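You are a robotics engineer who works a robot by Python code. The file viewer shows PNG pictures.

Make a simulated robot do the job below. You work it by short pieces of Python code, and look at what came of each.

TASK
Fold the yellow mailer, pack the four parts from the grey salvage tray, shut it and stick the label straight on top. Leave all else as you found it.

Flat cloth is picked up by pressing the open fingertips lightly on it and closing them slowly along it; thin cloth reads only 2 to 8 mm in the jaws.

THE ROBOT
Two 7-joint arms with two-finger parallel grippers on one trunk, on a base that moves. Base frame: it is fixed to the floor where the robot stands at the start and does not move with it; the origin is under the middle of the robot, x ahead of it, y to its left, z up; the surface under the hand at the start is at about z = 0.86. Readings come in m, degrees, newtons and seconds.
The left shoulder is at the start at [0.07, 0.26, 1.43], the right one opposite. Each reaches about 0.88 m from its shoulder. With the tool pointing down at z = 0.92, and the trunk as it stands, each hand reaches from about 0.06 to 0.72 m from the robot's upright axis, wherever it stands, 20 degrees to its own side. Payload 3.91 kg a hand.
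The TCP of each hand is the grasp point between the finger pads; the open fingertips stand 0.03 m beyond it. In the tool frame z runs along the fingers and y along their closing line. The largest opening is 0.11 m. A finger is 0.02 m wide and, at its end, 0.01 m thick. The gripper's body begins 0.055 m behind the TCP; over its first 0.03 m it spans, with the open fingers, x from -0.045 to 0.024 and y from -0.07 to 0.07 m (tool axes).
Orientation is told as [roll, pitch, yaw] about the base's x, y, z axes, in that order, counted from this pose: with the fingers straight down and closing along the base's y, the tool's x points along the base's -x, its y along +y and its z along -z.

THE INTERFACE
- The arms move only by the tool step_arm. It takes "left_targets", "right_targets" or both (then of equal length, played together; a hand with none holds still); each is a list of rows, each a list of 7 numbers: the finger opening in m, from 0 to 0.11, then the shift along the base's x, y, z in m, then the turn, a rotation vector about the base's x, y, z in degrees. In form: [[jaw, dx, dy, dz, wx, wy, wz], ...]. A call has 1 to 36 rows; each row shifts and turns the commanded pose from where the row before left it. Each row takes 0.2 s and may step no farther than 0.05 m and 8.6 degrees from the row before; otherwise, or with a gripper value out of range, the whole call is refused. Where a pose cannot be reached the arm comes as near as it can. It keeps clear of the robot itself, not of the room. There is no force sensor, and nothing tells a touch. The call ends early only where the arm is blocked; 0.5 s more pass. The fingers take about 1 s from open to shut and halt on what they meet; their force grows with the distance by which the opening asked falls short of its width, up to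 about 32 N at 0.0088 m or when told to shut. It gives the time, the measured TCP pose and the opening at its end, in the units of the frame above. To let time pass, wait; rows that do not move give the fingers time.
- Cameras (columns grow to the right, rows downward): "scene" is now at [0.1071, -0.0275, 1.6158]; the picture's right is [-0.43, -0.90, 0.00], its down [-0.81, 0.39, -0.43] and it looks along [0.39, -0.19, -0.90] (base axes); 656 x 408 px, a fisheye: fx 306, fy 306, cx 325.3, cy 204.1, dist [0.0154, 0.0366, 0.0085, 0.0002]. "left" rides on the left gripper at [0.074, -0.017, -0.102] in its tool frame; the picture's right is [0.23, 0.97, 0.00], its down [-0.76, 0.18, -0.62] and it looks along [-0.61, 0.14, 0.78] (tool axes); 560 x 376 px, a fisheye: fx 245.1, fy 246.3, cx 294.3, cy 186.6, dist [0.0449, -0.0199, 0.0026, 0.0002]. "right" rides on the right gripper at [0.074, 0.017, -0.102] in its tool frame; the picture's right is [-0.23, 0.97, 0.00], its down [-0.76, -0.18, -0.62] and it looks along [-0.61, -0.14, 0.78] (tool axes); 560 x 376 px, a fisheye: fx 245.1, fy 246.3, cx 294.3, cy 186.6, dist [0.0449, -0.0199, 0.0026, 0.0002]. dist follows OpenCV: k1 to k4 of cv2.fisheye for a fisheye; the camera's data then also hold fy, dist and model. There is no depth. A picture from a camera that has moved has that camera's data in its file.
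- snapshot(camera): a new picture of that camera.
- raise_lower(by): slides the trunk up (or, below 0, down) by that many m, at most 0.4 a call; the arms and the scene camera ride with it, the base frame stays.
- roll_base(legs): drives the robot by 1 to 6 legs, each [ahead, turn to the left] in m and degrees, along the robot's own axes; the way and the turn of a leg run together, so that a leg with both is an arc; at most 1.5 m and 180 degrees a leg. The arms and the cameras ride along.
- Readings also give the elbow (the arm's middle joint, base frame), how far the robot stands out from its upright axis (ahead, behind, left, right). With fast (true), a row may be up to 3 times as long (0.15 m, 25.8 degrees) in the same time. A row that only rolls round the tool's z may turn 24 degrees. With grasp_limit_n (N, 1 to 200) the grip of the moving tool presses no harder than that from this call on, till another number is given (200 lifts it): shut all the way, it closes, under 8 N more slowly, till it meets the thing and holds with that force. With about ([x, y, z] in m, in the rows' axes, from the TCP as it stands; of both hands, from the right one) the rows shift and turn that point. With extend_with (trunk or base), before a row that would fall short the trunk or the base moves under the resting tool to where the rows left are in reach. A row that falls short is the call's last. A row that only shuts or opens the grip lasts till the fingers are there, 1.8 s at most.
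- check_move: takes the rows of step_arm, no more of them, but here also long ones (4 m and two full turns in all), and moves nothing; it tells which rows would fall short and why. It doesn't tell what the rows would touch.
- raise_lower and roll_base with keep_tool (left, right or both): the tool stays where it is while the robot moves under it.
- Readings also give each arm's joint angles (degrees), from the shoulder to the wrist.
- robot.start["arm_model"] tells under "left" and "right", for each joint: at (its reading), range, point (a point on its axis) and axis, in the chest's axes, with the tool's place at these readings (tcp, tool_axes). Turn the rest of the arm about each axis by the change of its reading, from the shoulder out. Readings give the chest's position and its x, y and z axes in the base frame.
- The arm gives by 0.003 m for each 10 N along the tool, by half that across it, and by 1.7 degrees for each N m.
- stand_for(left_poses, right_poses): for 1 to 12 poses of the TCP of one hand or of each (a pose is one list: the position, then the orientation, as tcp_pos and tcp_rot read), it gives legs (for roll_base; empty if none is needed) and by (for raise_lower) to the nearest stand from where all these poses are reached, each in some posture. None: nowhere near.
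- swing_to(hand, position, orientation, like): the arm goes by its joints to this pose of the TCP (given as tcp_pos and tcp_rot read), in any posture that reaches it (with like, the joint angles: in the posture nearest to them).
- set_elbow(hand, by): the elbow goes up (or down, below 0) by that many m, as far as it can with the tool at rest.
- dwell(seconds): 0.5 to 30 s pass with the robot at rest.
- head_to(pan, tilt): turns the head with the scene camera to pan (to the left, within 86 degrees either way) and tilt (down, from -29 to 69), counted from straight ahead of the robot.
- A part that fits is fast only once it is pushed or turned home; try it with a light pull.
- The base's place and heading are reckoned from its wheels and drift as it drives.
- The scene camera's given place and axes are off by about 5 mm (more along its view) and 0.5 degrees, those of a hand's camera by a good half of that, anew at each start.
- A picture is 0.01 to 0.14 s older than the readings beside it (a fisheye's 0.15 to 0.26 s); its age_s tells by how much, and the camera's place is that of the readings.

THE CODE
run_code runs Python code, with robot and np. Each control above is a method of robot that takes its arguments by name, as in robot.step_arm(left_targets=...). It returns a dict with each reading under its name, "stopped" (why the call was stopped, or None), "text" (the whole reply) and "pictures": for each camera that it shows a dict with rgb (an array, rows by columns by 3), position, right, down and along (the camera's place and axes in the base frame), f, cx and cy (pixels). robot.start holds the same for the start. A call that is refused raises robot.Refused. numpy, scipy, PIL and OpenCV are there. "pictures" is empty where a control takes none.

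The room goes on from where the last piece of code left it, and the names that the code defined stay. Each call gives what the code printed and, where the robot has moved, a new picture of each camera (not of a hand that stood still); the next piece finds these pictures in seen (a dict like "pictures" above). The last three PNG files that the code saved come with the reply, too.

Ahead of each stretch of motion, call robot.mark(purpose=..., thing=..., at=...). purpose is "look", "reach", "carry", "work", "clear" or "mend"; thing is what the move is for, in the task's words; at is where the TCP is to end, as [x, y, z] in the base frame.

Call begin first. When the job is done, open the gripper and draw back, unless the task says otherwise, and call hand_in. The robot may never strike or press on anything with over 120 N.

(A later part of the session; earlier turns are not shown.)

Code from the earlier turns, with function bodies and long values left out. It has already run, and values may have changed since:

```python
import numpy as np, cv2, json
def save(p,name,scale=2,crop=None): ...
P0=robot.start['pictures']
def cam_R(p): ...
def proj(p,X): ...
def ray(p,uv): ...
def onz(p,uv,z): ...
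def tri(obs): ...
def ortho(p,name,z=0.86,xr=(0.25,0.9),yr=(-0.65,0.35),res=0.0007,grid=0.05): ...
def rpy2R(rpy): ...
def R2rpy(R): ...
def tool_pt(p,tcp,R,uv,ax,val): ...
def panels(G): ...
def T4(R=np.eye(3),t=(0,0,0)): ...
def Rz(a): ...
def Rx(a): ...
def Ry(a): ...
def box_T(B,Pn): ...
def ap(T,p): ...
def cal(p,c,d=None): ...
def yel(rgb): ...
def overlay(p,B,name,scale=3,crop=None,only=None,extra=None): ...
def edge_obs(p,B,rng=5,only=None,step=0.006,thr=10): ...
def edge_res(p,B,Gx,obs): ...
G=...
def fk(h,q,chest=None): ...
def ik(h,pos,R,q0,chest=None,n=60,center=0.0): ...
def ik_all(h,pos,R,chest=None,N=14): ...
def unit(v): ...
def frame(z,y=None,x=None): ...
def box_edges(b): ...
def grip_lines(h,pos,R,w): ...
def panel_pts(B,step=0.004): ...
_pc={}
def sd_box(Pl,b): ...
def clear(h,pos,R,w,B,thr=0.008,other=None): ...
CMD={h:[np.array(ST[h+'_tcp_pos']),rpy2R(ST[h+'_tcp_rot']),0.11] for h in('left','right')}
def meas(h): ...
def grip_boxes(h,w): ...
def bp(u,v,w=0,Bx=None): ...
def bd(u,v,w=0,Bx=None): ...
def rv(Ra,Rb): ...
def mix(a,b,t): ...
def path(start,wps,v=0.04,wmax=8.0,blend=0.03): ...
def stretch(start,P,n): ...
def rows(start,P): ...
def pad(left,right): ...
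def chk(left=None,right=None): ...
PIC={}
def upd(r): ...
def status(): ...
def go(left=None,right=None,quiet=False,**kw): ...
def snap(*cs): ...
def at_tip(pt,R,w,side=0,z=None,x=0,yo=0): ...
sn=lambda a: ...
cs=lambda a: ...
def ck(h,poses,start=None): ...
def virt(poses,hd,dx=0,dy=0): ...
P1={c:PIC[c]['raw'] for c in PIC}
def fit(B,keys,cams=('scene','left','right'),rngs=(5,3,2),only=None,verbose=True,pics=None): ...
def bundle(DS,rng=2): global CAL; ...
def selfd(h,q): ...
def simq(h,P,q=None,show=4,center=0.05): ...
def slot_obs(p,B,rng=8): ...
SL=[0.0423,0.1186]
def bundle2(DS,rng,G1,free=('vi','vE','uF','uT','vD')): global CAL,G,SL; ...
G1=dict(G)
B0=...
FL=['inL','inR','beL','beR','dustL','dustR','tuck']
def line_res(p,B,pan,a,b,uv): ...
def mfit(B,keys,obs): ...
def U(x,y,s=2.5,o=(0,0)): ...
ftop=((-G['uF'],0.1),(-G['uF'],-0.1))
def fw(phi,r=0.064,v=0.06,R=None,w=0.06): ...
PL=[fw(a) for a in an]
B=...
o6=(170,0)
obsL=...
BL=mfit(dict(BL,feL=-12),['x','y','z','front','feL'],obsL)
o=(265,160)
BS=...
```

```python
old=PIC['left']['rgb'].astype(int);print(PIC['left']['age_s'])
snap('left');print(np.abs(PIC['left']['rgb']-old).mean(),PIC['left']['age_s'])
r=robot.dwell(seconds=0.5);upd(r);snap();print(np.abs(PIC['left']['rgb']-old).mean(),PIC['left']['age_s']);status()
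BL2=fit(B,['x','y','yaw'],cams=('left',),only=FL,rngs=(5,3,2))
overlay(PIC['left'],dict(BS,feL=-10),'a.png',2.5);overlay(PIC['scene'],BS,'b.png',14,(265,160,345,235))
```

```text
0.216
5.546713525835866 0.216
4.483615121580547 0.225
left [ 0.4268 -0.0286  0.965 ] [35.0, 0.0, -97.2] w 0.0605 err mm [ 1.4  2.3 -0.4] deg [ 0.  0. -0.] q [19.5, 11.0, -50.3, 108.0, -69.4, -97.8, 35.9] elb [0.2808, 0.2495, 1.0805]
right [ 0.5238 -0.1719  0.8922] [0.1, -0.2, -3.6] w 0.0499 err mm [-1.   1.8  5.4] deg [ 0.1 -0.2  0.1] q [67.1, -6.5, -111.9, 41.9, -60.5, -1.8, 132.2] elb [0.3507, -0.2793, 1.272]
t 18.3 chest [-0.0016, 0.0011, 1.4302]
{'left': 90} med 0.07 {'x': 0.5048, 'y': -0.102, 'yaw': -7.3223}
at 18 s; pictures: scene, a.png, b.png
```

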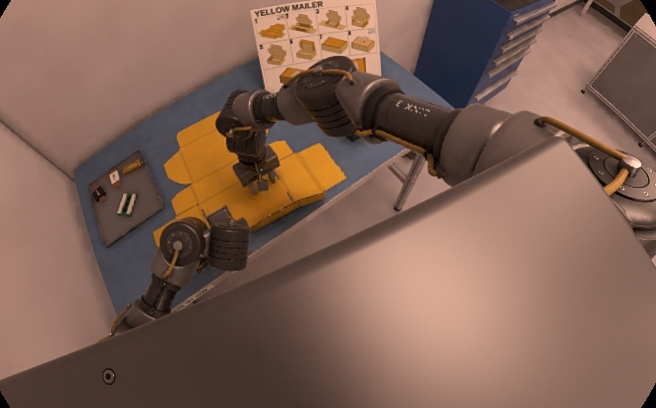

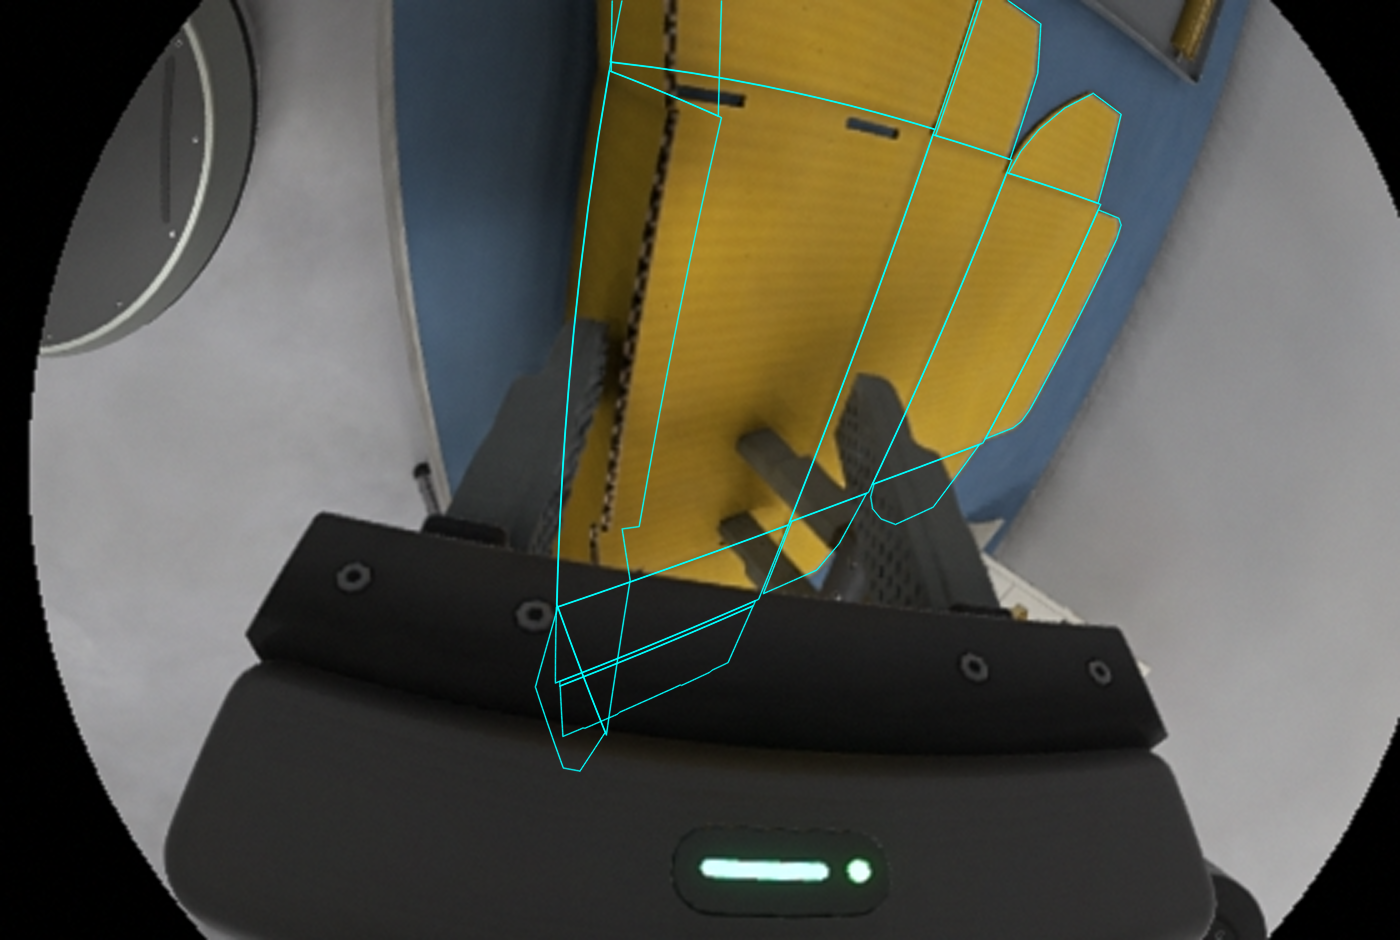

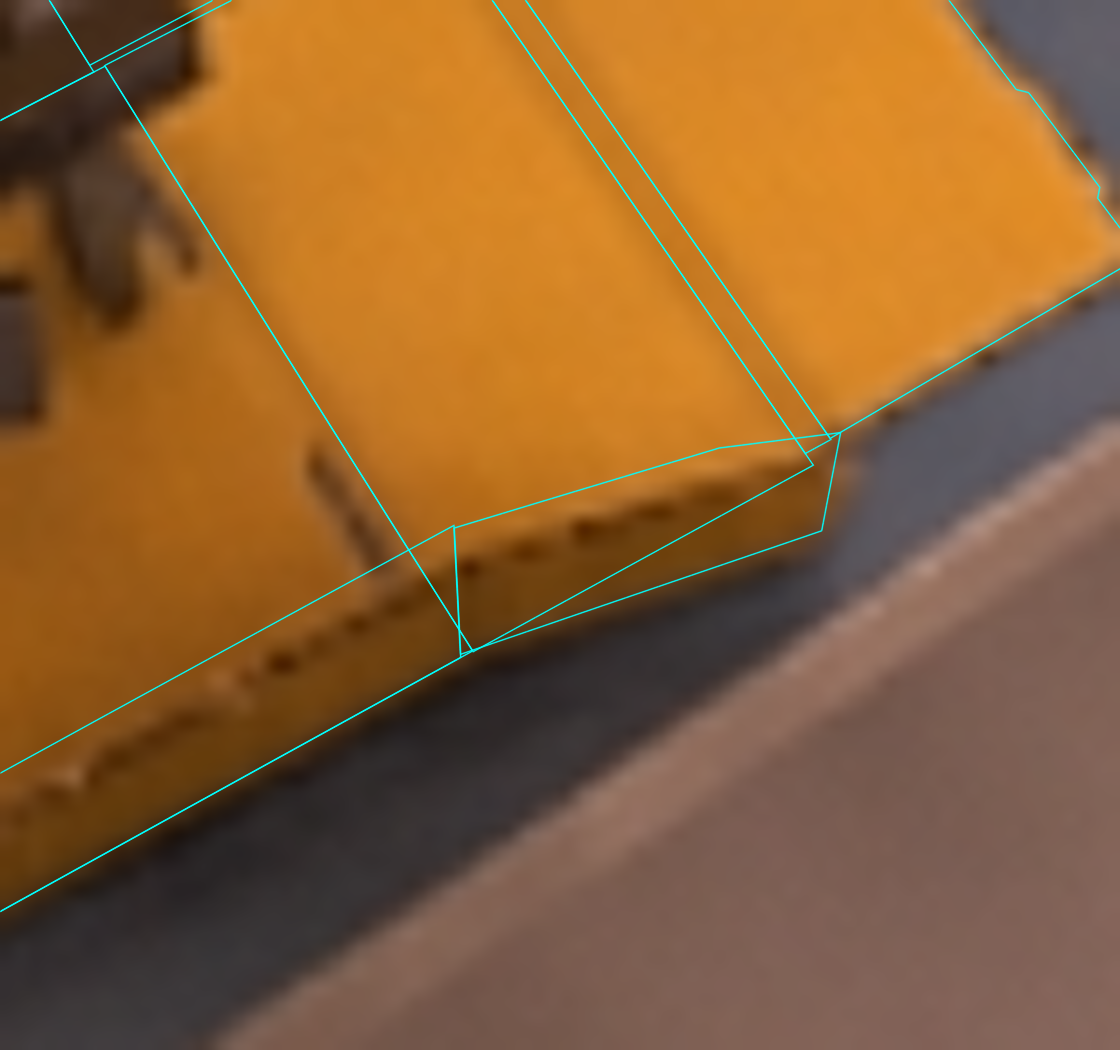

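```python
P3={c:PIC[c]['raw'] for c in PIC}
_eo=edge_obs
def edge_obs(p,B,rng=5,only=None,step=0.006,thr=10): return _eo(p,B,rng,only or B.get('only'),step,thr)
B1=dict(x=0.4977,y=-0.1027,z=0.862,yaw=-3.66);Bq=dict(BS,only=FL)
for rg in(4,2): B0,B1,Bq=bundle2([(P0,B0,0),({'scene':P1['scene'],'left':P1['left'],'right':P1['right']},B1,1),(P3,Bq,2)],rg,G1)
B=dict(Bq,front=75,feL=-10,feR=-10);B.pop('only');_pc.clear()
PL=[fw(a,r) for a,r in((64,0.063),(54,0.06),(45,0.057),(38,0.055),(38,0.055),(38,0.055))]
chk(PL)
robot.mark(purpose="clear",thing="front wall of the yellow mailer",at=PL[-1][0].tolist())
go(PL);snap()
overlay(PIC['left'],dict(B,front=50),'a.png',2.5);overlay(PIC['scene'],dict(B,front=50),'c.png',5,(130,90,370,310))
```

```text
[{'scene': (270, 0), 'right': (107, 0), 'left': (112, 0)}, {'scene': (239, 0), 'left': (144, 0), 'right': (109, 1)}, {'scene': (145, 0), 'left': (91, 0), 'right': (67, 1)}]
Traceback (most recent call last):
  File "code31", line 6, in <module>
    for rg in(4,2): B0,B1,Bq=bundle2([(P0,B0,0),({'scene':P1['scene'],'left':P1['left'],'right':P1['right']},B1,1),(P3,Bq,2)],rg,G1)
                             ~~~~~~~^^^^^^^^^^^^^^^^^^^^^^^^^^^^^^^^^^^^^^^^^^^^^^^^^^^^^^^^^^^^^^^^^^^^^^^^^^^^^^^^^^^^^^^^^^^^^^^^
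  File "code19", line 39, in bundle2
    print(np.median(np.abs(sol.fun)),CAL,'scale',sol.x[19],SL,[{k:round(float(v),4) for k,v in b.items()} for b in Bs]);return Bs
                                                                        ~~~~~^^^
TypeError: float() argument must be a string or a real number, not 'list'
at 18 s; pictures: none, as the robot has not moved
```

```python
def edge_obs(p,B,rng=5,only=None,step=0.006,thr=10): return _eo(p,B,rng,only or (FL if B.get('flatonly') else None),step,thr)
Bq=dict(BS,flatonly=1)
for rg in(4,2): B0,B1,Bq=bundle2([(P0,B0,0),(P1,B1,1),(P3,Bq,2)],rg,G1)
B=dict(Bq,front=75,feL=-10,feR=-10);B.pop('flatonly');_pc.clear()
PL=[fw(a,r) for a,r in((64,0.063),(54,0.06),(45,0.057),(38,0.055),(38,0.055),(38,0.055))]
chk(PL)
robot.mark(purpose="clear",thing="front wall of the yellow mailer",at=PL[-1][0].tolist())
go(PL);snap()
overlay(PIC['left'],dict(B,front=50),'a.png',2.5);overlay(PIC['scene'],dict(B,front=50),'c.png',5,(130,90,370,310))
```

```text
[{'scene': (271, 0), 'right': (107, 0), 'left': (110, 0)}, {'scene': (238, 0), 'left': (143, 0), 'right': (110, 1)}, {'scene': (146, 0), 'left': (92, 0), 'right': (67, 2)}]
0.06616897459669069 {'scene': array([ 0.0036,  0.0018, -0.001 , -0.0074, -0.0055, -0.0049]), 'left': array([ 0.0009, -0.002 , -0.0011, -0.0017,  0.0028,  0.0071]), 'right': array([ 0.0008, -0.0011,  0.0009, -0.0006, -0.0019,  0.0044])} scale 0.9952696425363787 [0.0422 0.1184] [{'x': 0.4975, 'y': -0.1053, 'z': 0.8613, 'yaw': -3.9572}, {'x': 0.4972, 'y': -0.1017, 'z': 0.8613, 'yaw': -3.6958}, {'x': 0.5074, 'y': -0.1018, 'z': 0.8613, 'yaw': -7.3528, 'front': 81.8308, 'feR': -10.4655, 'flatonly': 1.0}]
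[{'scene': (270, 0), 'right': (110, 0), 'left': (108, 0)}, {'scene': (236, 0), 'left': (139, 0), 'right': (110, 1)}, {'scene': (144, 0), 'left': (91, 0), 'right': (67, 0)}]
0.062171707948519 {'scene': array([ 0.0032,  0.0018, -0.0009, -0.0074, -0.0053, -0.0045]), 'left': array([ 0.0011, -0.0017, -0.001 , -0.0012,  0.0026,  0.0073]), 'right': array([ 0.001 , -0.0013,  0.0008, -0.0013, -0.0019,  0.0043])} scale 0.9952599936824468 [0.036  0.1184] [{'x': 0.4976, 'y': -0.1051, 'z': 0.8613, 'yaw': -3.9675}, {'x': 0.4973, 'y': -0.1016, 'z': 0.8613, 'yaw': -3.7145}, {'x': 0.5077, 'y': -0.1017, 'z': 0.8613, 'yaw': -7.4183, 'front': 81.8308, 'feR': -10.4655, 'flatonly': 1.0}]
check 6 rows: every row is in reach
NOTE ["left joints allow a turn about the tool's z of: [230.0, -210.0]"]
left [ 0.4005 -0.0273  0.9359] [35.1, 0.1, -97.2] w 0.0603 err mm [-0.  -0.1 -1. ] deg [ 0.1 -0.1 -0. ] q [24.4, 14.4, -65.3, 106.3, -64.9, -95.7, 46.5] elb [0.3059, 0.2627, 1.0911]
right [ 0.5238 -0.1719  0.8922] [0.1, -0.1, -3.6] w 0.0499 err mm [-1.   1.8  5.4] deg [ 0.1 -0.1  0.1] q [67.2, -6.4, -111.8, 42.1, -60.6, -1.9, 132.3] elb [0.3545, -0.2832, 1.2749]
t 19.7 chest [-0.0018, -0.0001, 1.4297]
at 20 s; pictures: scene, left, a.png, c.png
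```

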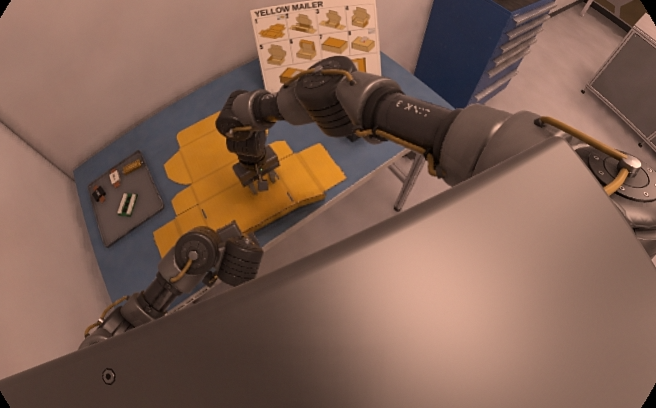

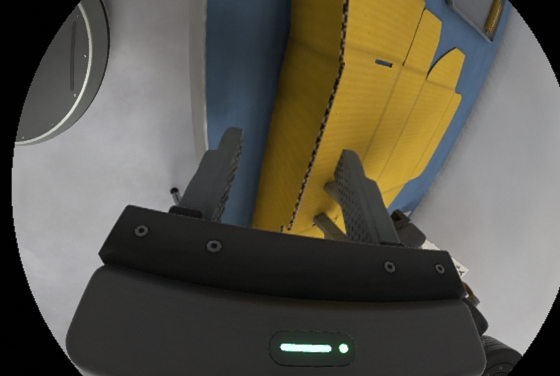

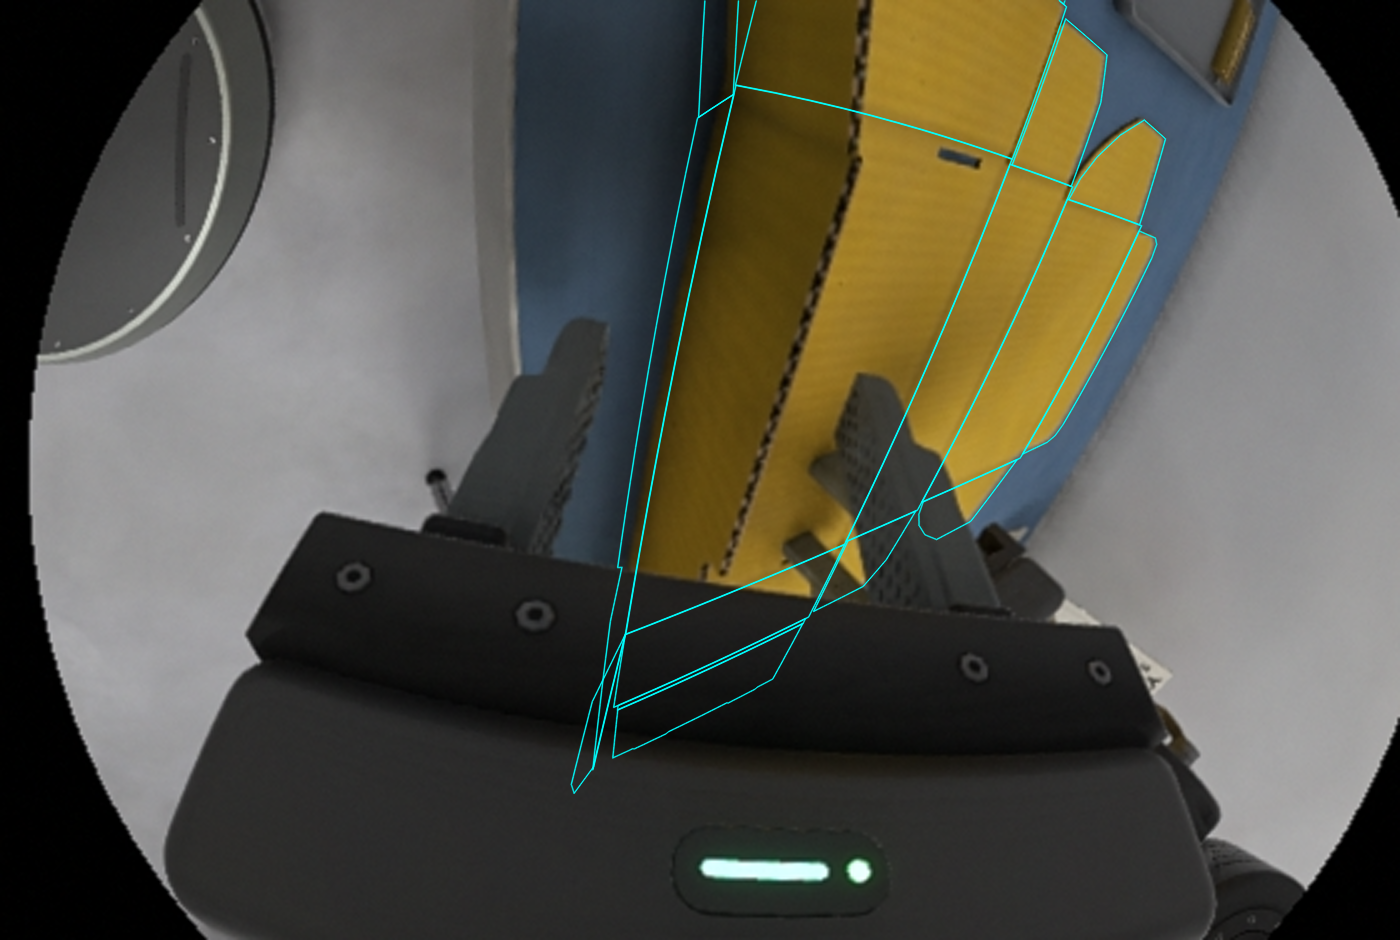

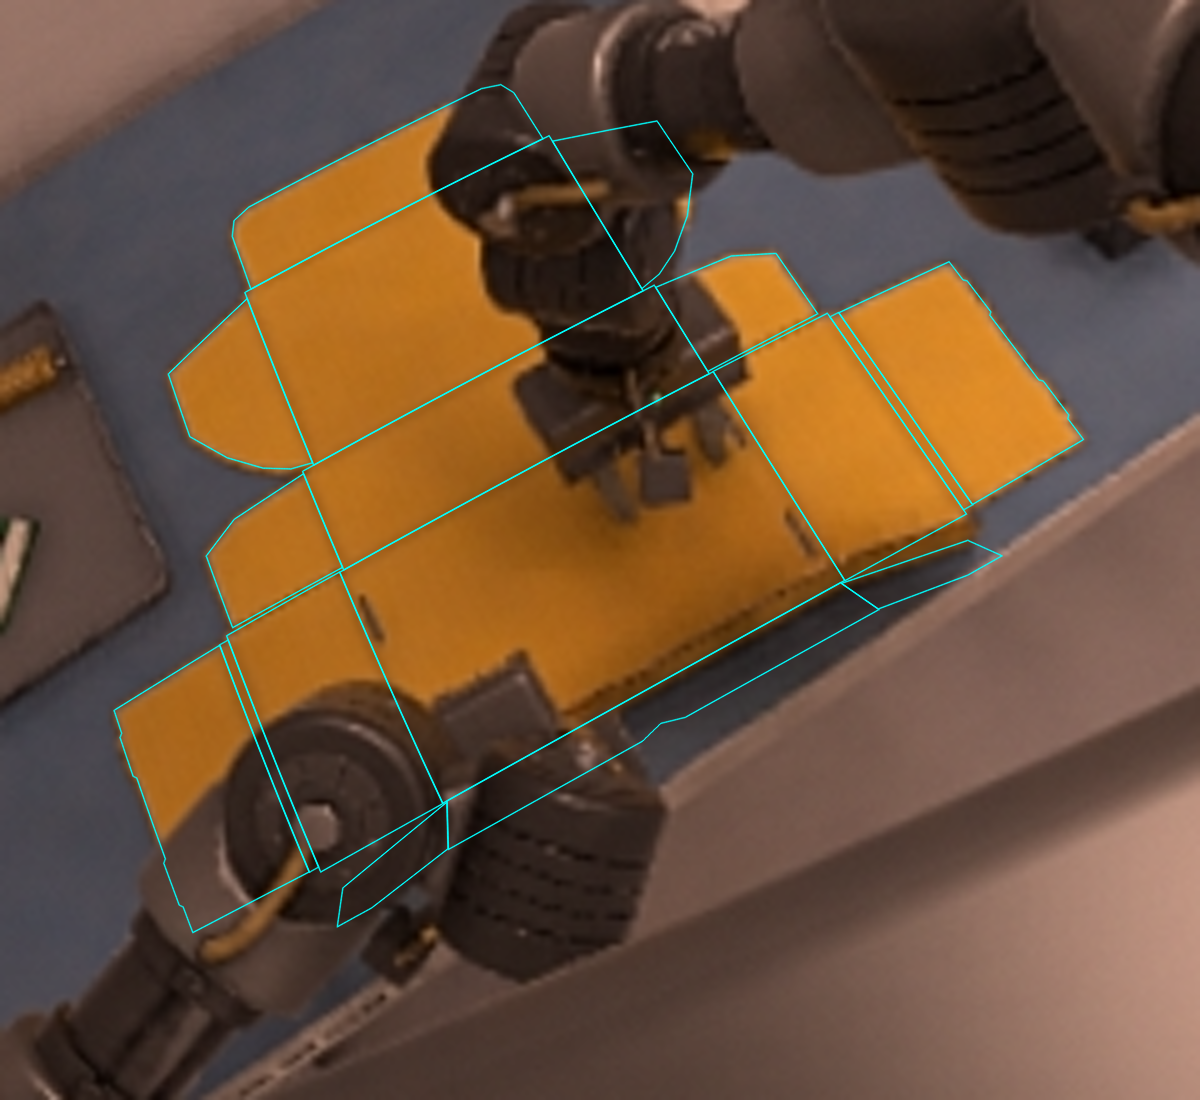

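```python
SL=[0.0422,0.1184]
etop=lambda s,q=-1:((q*(G['uH']-0.002),s*G['ve']),(q*(G['uH']-0.0064),s*(G['vE']-0.0245)))
BL=fit(B,['x','y','yaw'],cams=('left',),only=FL,rngs=(5,3,2))
save(PIC['left'],'a.png',6,(230,0,400,240));save(PIC['right'],'b.png',6,(10,0,210,100))
BL=mfit(dict(BL,front=72),['front','feL'],[('left',U(852,195),'front',*ftop),('left',U(735,550),'front',*ftop),('left',U(872,15),'feL',*etop(1))])
Ts=box_T(BL,panels(G));print(ap(Ts['feL'],np.array([-(G['D']+0.003),G['vE']]))-[0,0,B['z']])
```

```text
{'left': 97} med 0.53 {'x': 0.5, 'y': -0.1018, 'yaw': -7.365}
{'front': 77.1836, 'feL': -9.2048} res [-0.4  0.5  0. ]
[0.4335 0.1045 0.0003]
at 20 s; pictures: a.png, b.png
```

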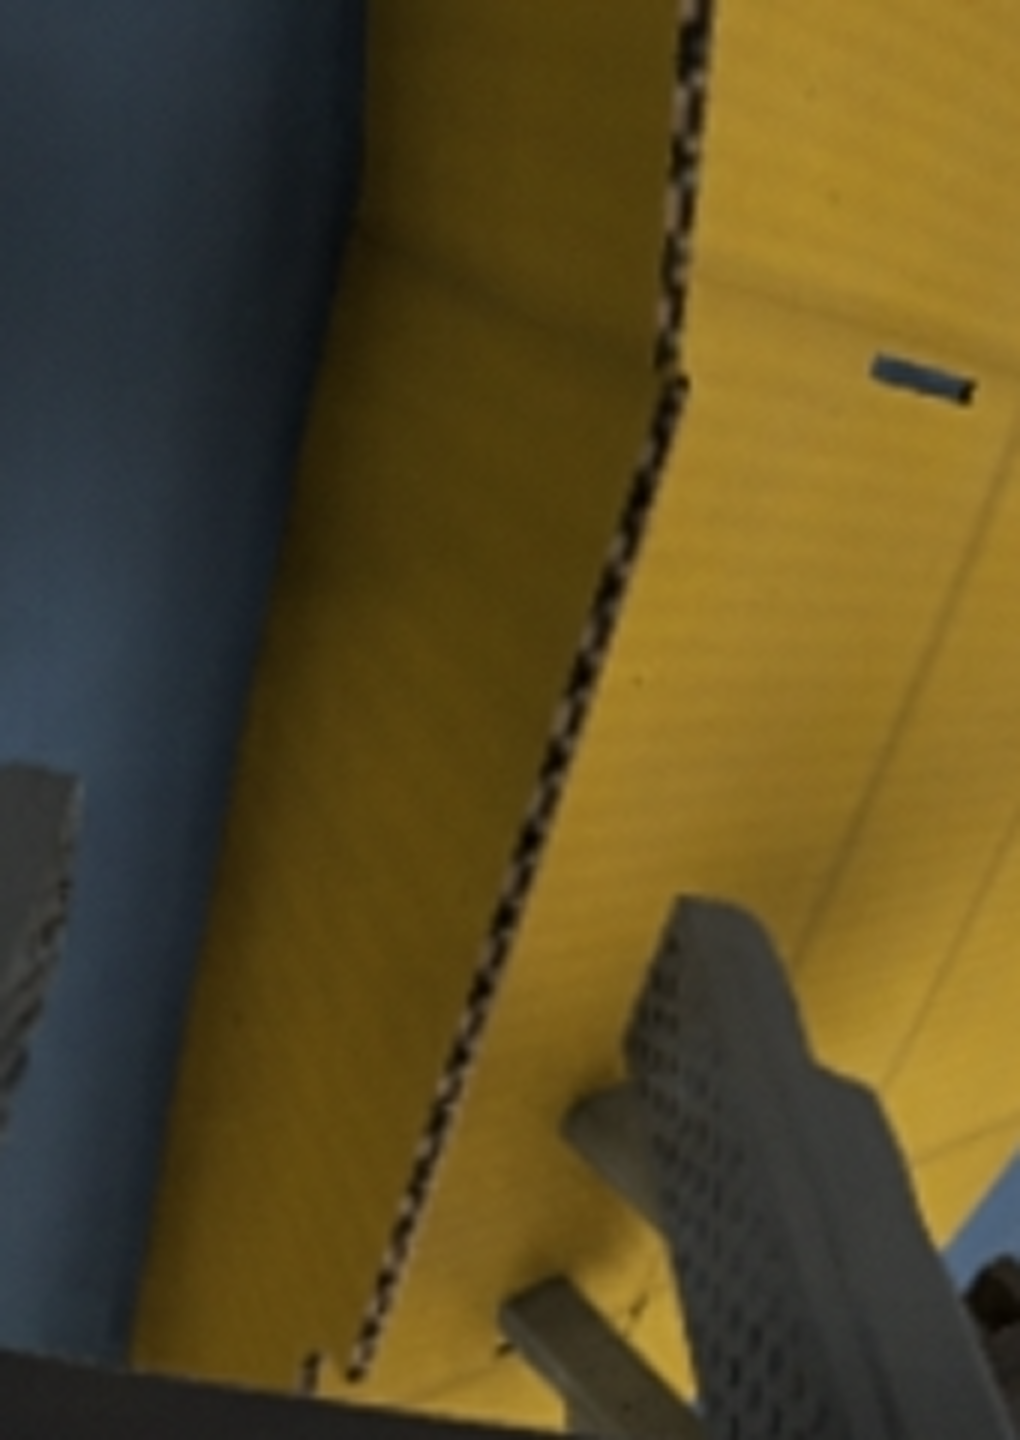

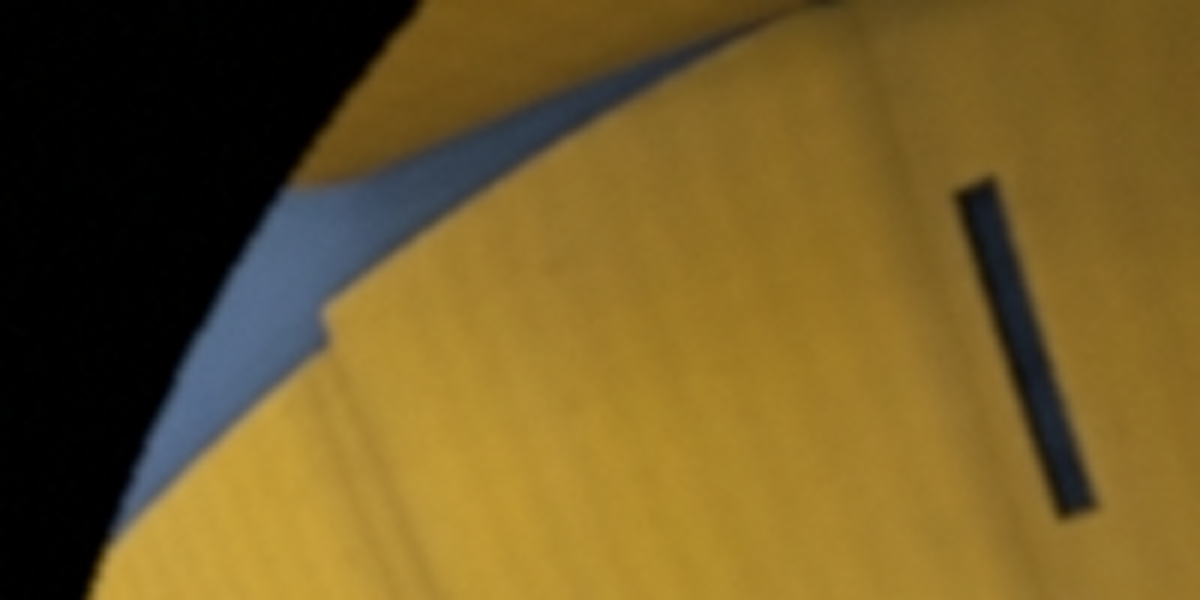

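```python
an=[(52,0.058),(68,0.062),(85,0.064),(102,0.064),(120,0.064),(136,0.064),(150,0.064),(158,0.064),(161,0.064)]
PL=[fw(a,r) for a,r in an]
for (a,r),p in zip(an[-3:],PL[-3:]): print(a,clear('left',*p,dict(B,front=a,feL=-25,feR=-25),thr=0.008,other=('right',*meas('right'))))
chk(PL)
robot.mark(purpose="work",thing="front wall of the yellow mailer (set its crease)",at=PL[-1][0].tolist())
go(PL);r=robot.dwell(seconds=12);upd(r);snap()
overlay(PIC['left'],dict(B,front=163,feL=-15,feR=-15),'a.png',2.5);overlay(PIC['scene'],dict(B,front=163,feL=-15,feR=-15),'c.png',5,(130,90,370,310));save(PIC['right'],'b.png',2.5)
```

```text
150 [('tip-', 'front', -0.6), ('body', 'OTHER', 24.9)]
158 [('tip-', 'front', -1.5), ('body', 'OTHER', 24.2)]
161 [('tip-', 'front', -1.6), ('body', 'OTHER', 24.2)]
check 9 rows: every row is in reach
NOTE ["left joints allow a turn about the tool's z of: [280.0, -270.0]"]
left [ 0.5025 -0.0397  0.9281] [33.9, -0.2, -97.4] w 0.0603 err mm [-1.   0.9  4.2] deg [-0.1  1.1 -0.2] q [41.8, 16.6, -76.8, 92.0, -51.8, -75.9, 42.8] elb [0.3946, 0.2535, 1.1568]
right [ 0.5233 -0.1723  0.8922] [0.0, -0.3, -3.5] w 0.0502 err mm [-1.5  1.4  5.4] deg [-0.  -0.3  0.2] q [67.1, -6.5, -112.0, 41.9, -60.5, -1.9, 132.2] elb [0.3513, -0.2799, 1.2739]
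t 21.9 chest [-0.0043, 0.0012, 1.4286]
at 34 s; pictures: scene, left, a.png, c.png, b.png
```

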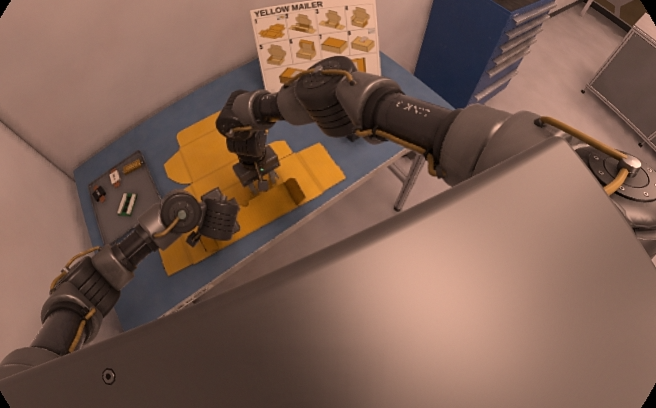

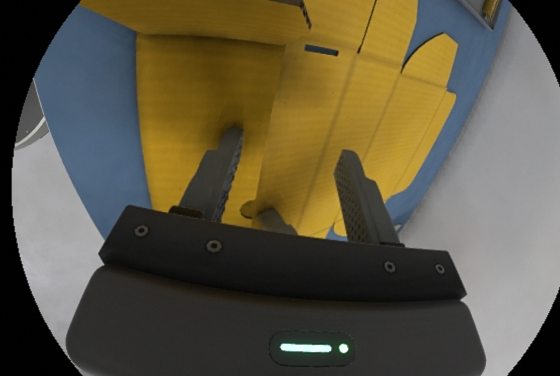

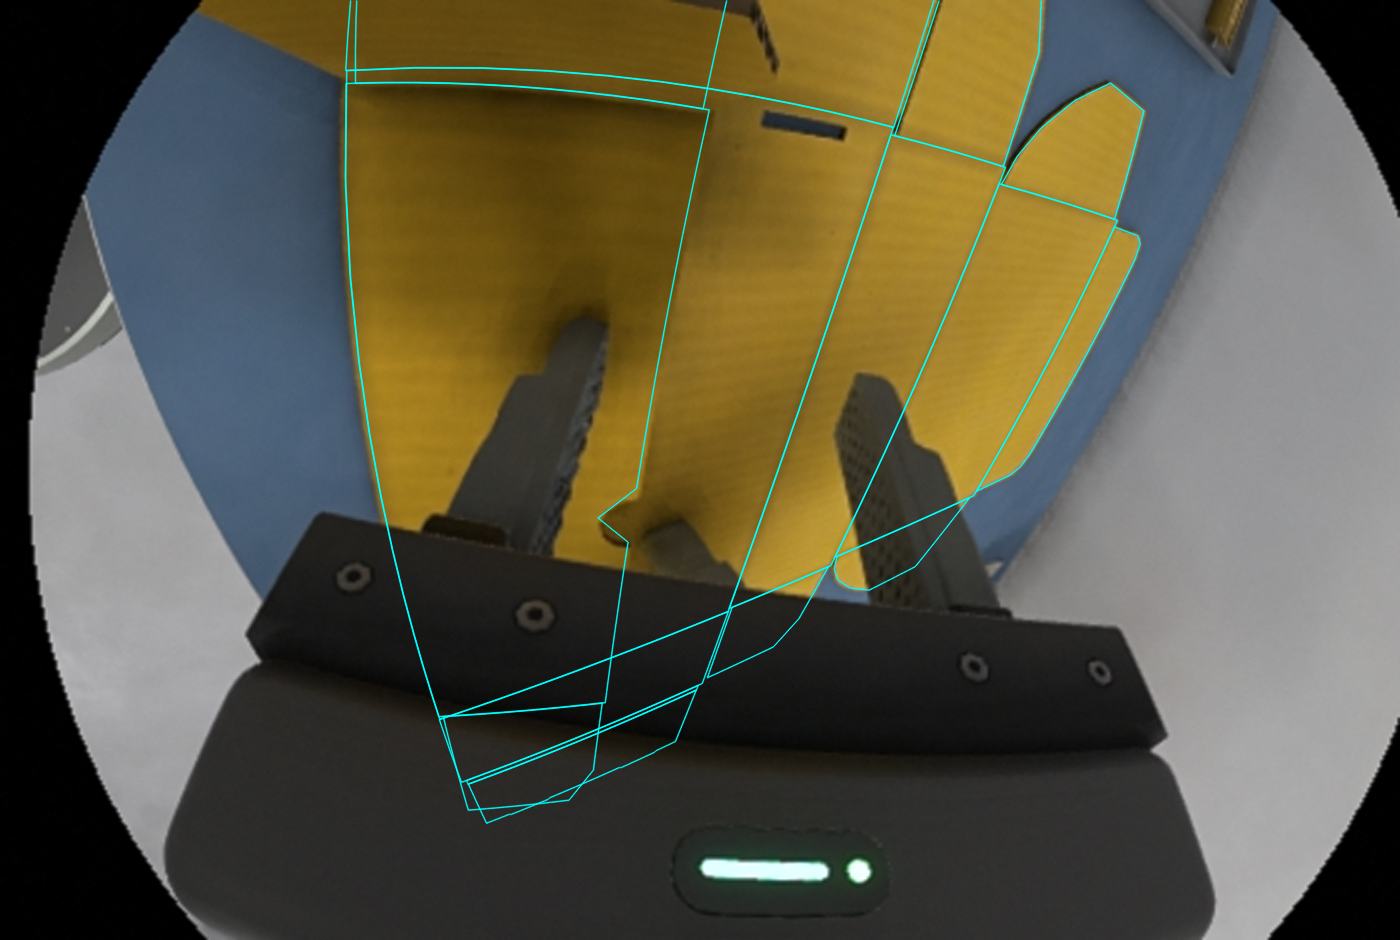

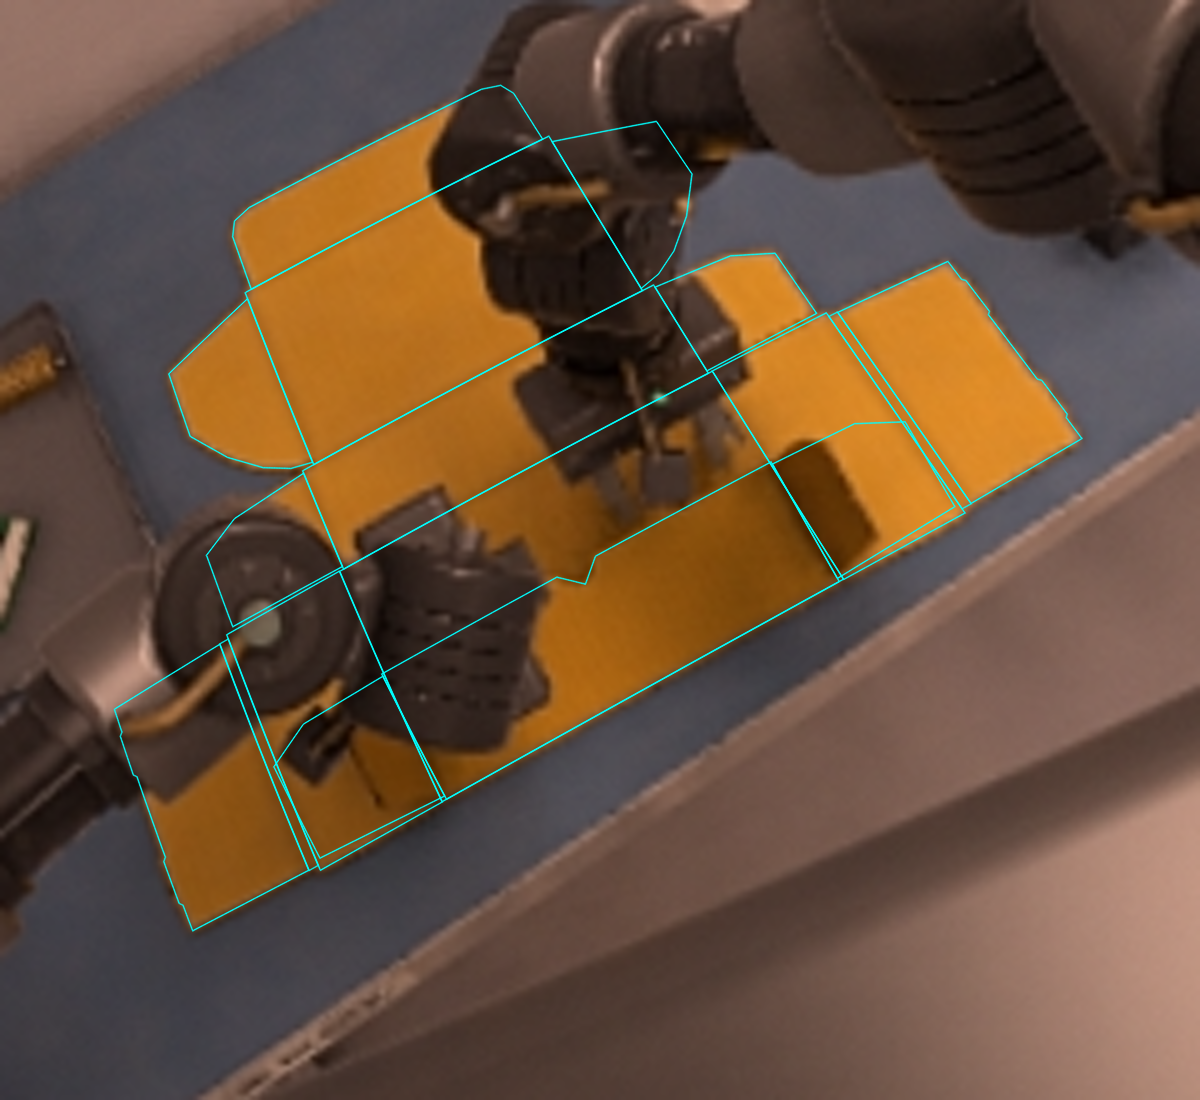

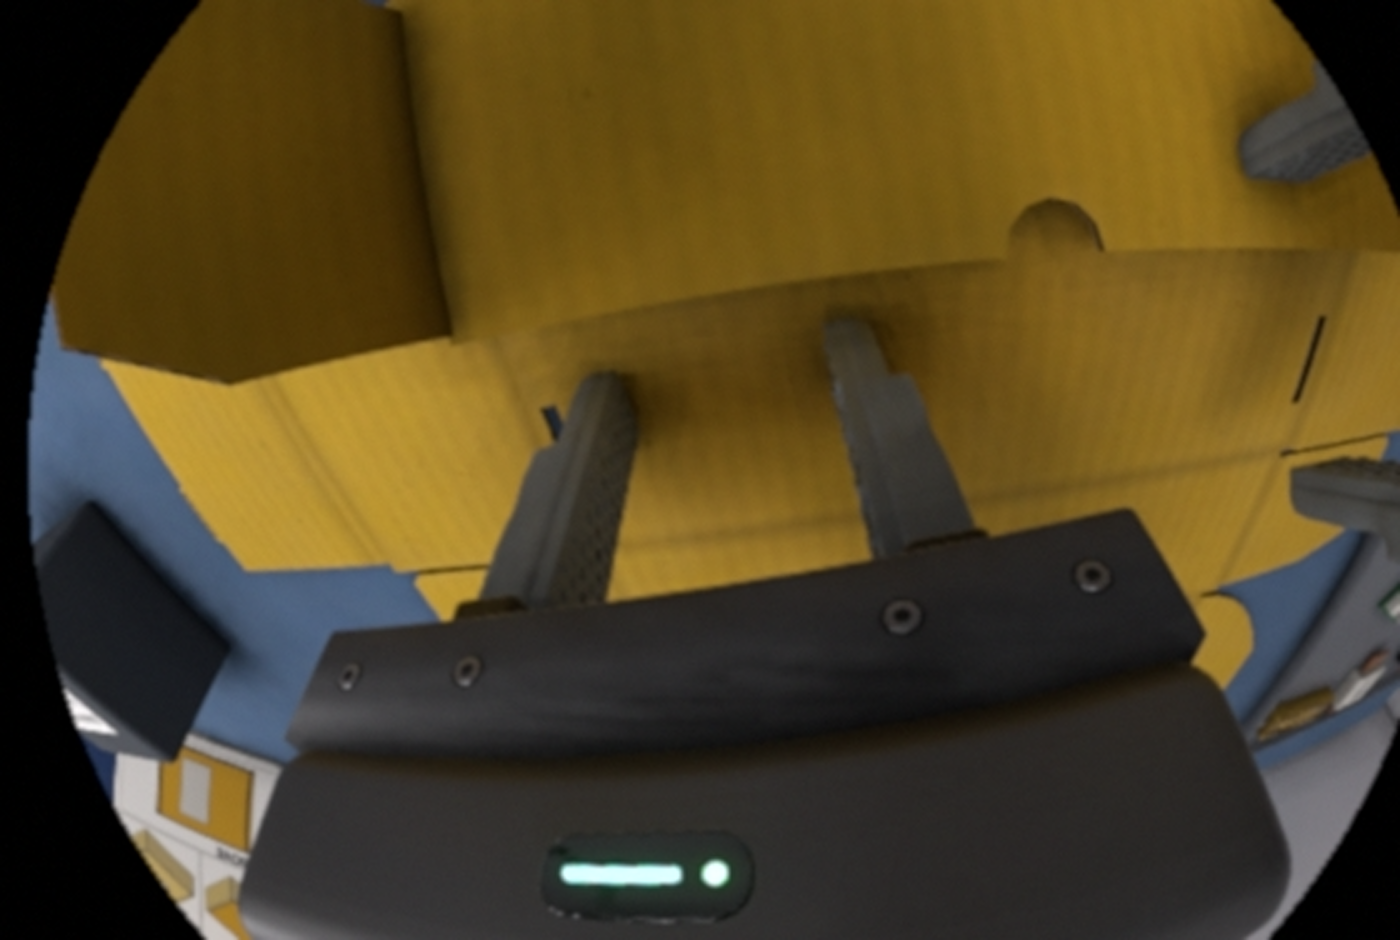

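```python
print(meas('left')[0]-CMD['left'][0])
PL=[fw(a,0.064) for a in(152,140,126,112,98,86,76,68,68,68)]
chk(PL)
robot.mark(purpose="clear",thing="front wall of the yellow mailer",at=PL[-1][0].tolist())
go(PL);snap()
B=fit(B,['x','y','yaw'],only=FL,rngs=(4,2))
overlay(PIC['left'],dict(B,front=85,feL=-15,feR=-15),'a.png',2.5);overlay(PIC['scene'],dict(B,front=85,feL=-15,feR=-15),'c.png',5,(130,90,370,310));save(PIC['right'],'b.png',6,(10,0,210,100))
```

```text
[-0.0013  0.0001  0.0025]
check 10 rows: every row is in reach
NOTE ["left joints allow a turn about the tool's z of: [210.0, -210.0]"]
left [ 0.4207 -0.0304  0.9611] [35.2, -0.1, -97.2] w 0.0603 err mm [ 1.  -0.7 -1.3] deg [-0.1 -0.2 -0. ] q [20.0, 11.4, -52.7, 107.7, -69.7, -97.8, 38.6] elb [0.284, 0.2509, 1.0833]
right [ 0.5237 -0.1724  0.8922] [0.1, 0.0, -3.7] w 0.0502 err mm [-1.1  1.3  5.4] deg [ 0.1 -0.  -0. ] q [67.1, -6.5, -111.9, 42.0, -60.7, -1.8, 132.2] elb [0.3502, -0.2806, 1.274]
t 36.2 chest [-0.0019, -0.0004, 1.4308]
{'scene': 147, 'left': 95, 'right': 68} med 0.6 {'x': 0.508, 'y': -0.102, 'yaw': -7.1884}
at 36 s; pictures: scene, left, a.png, c.png, b.png
```

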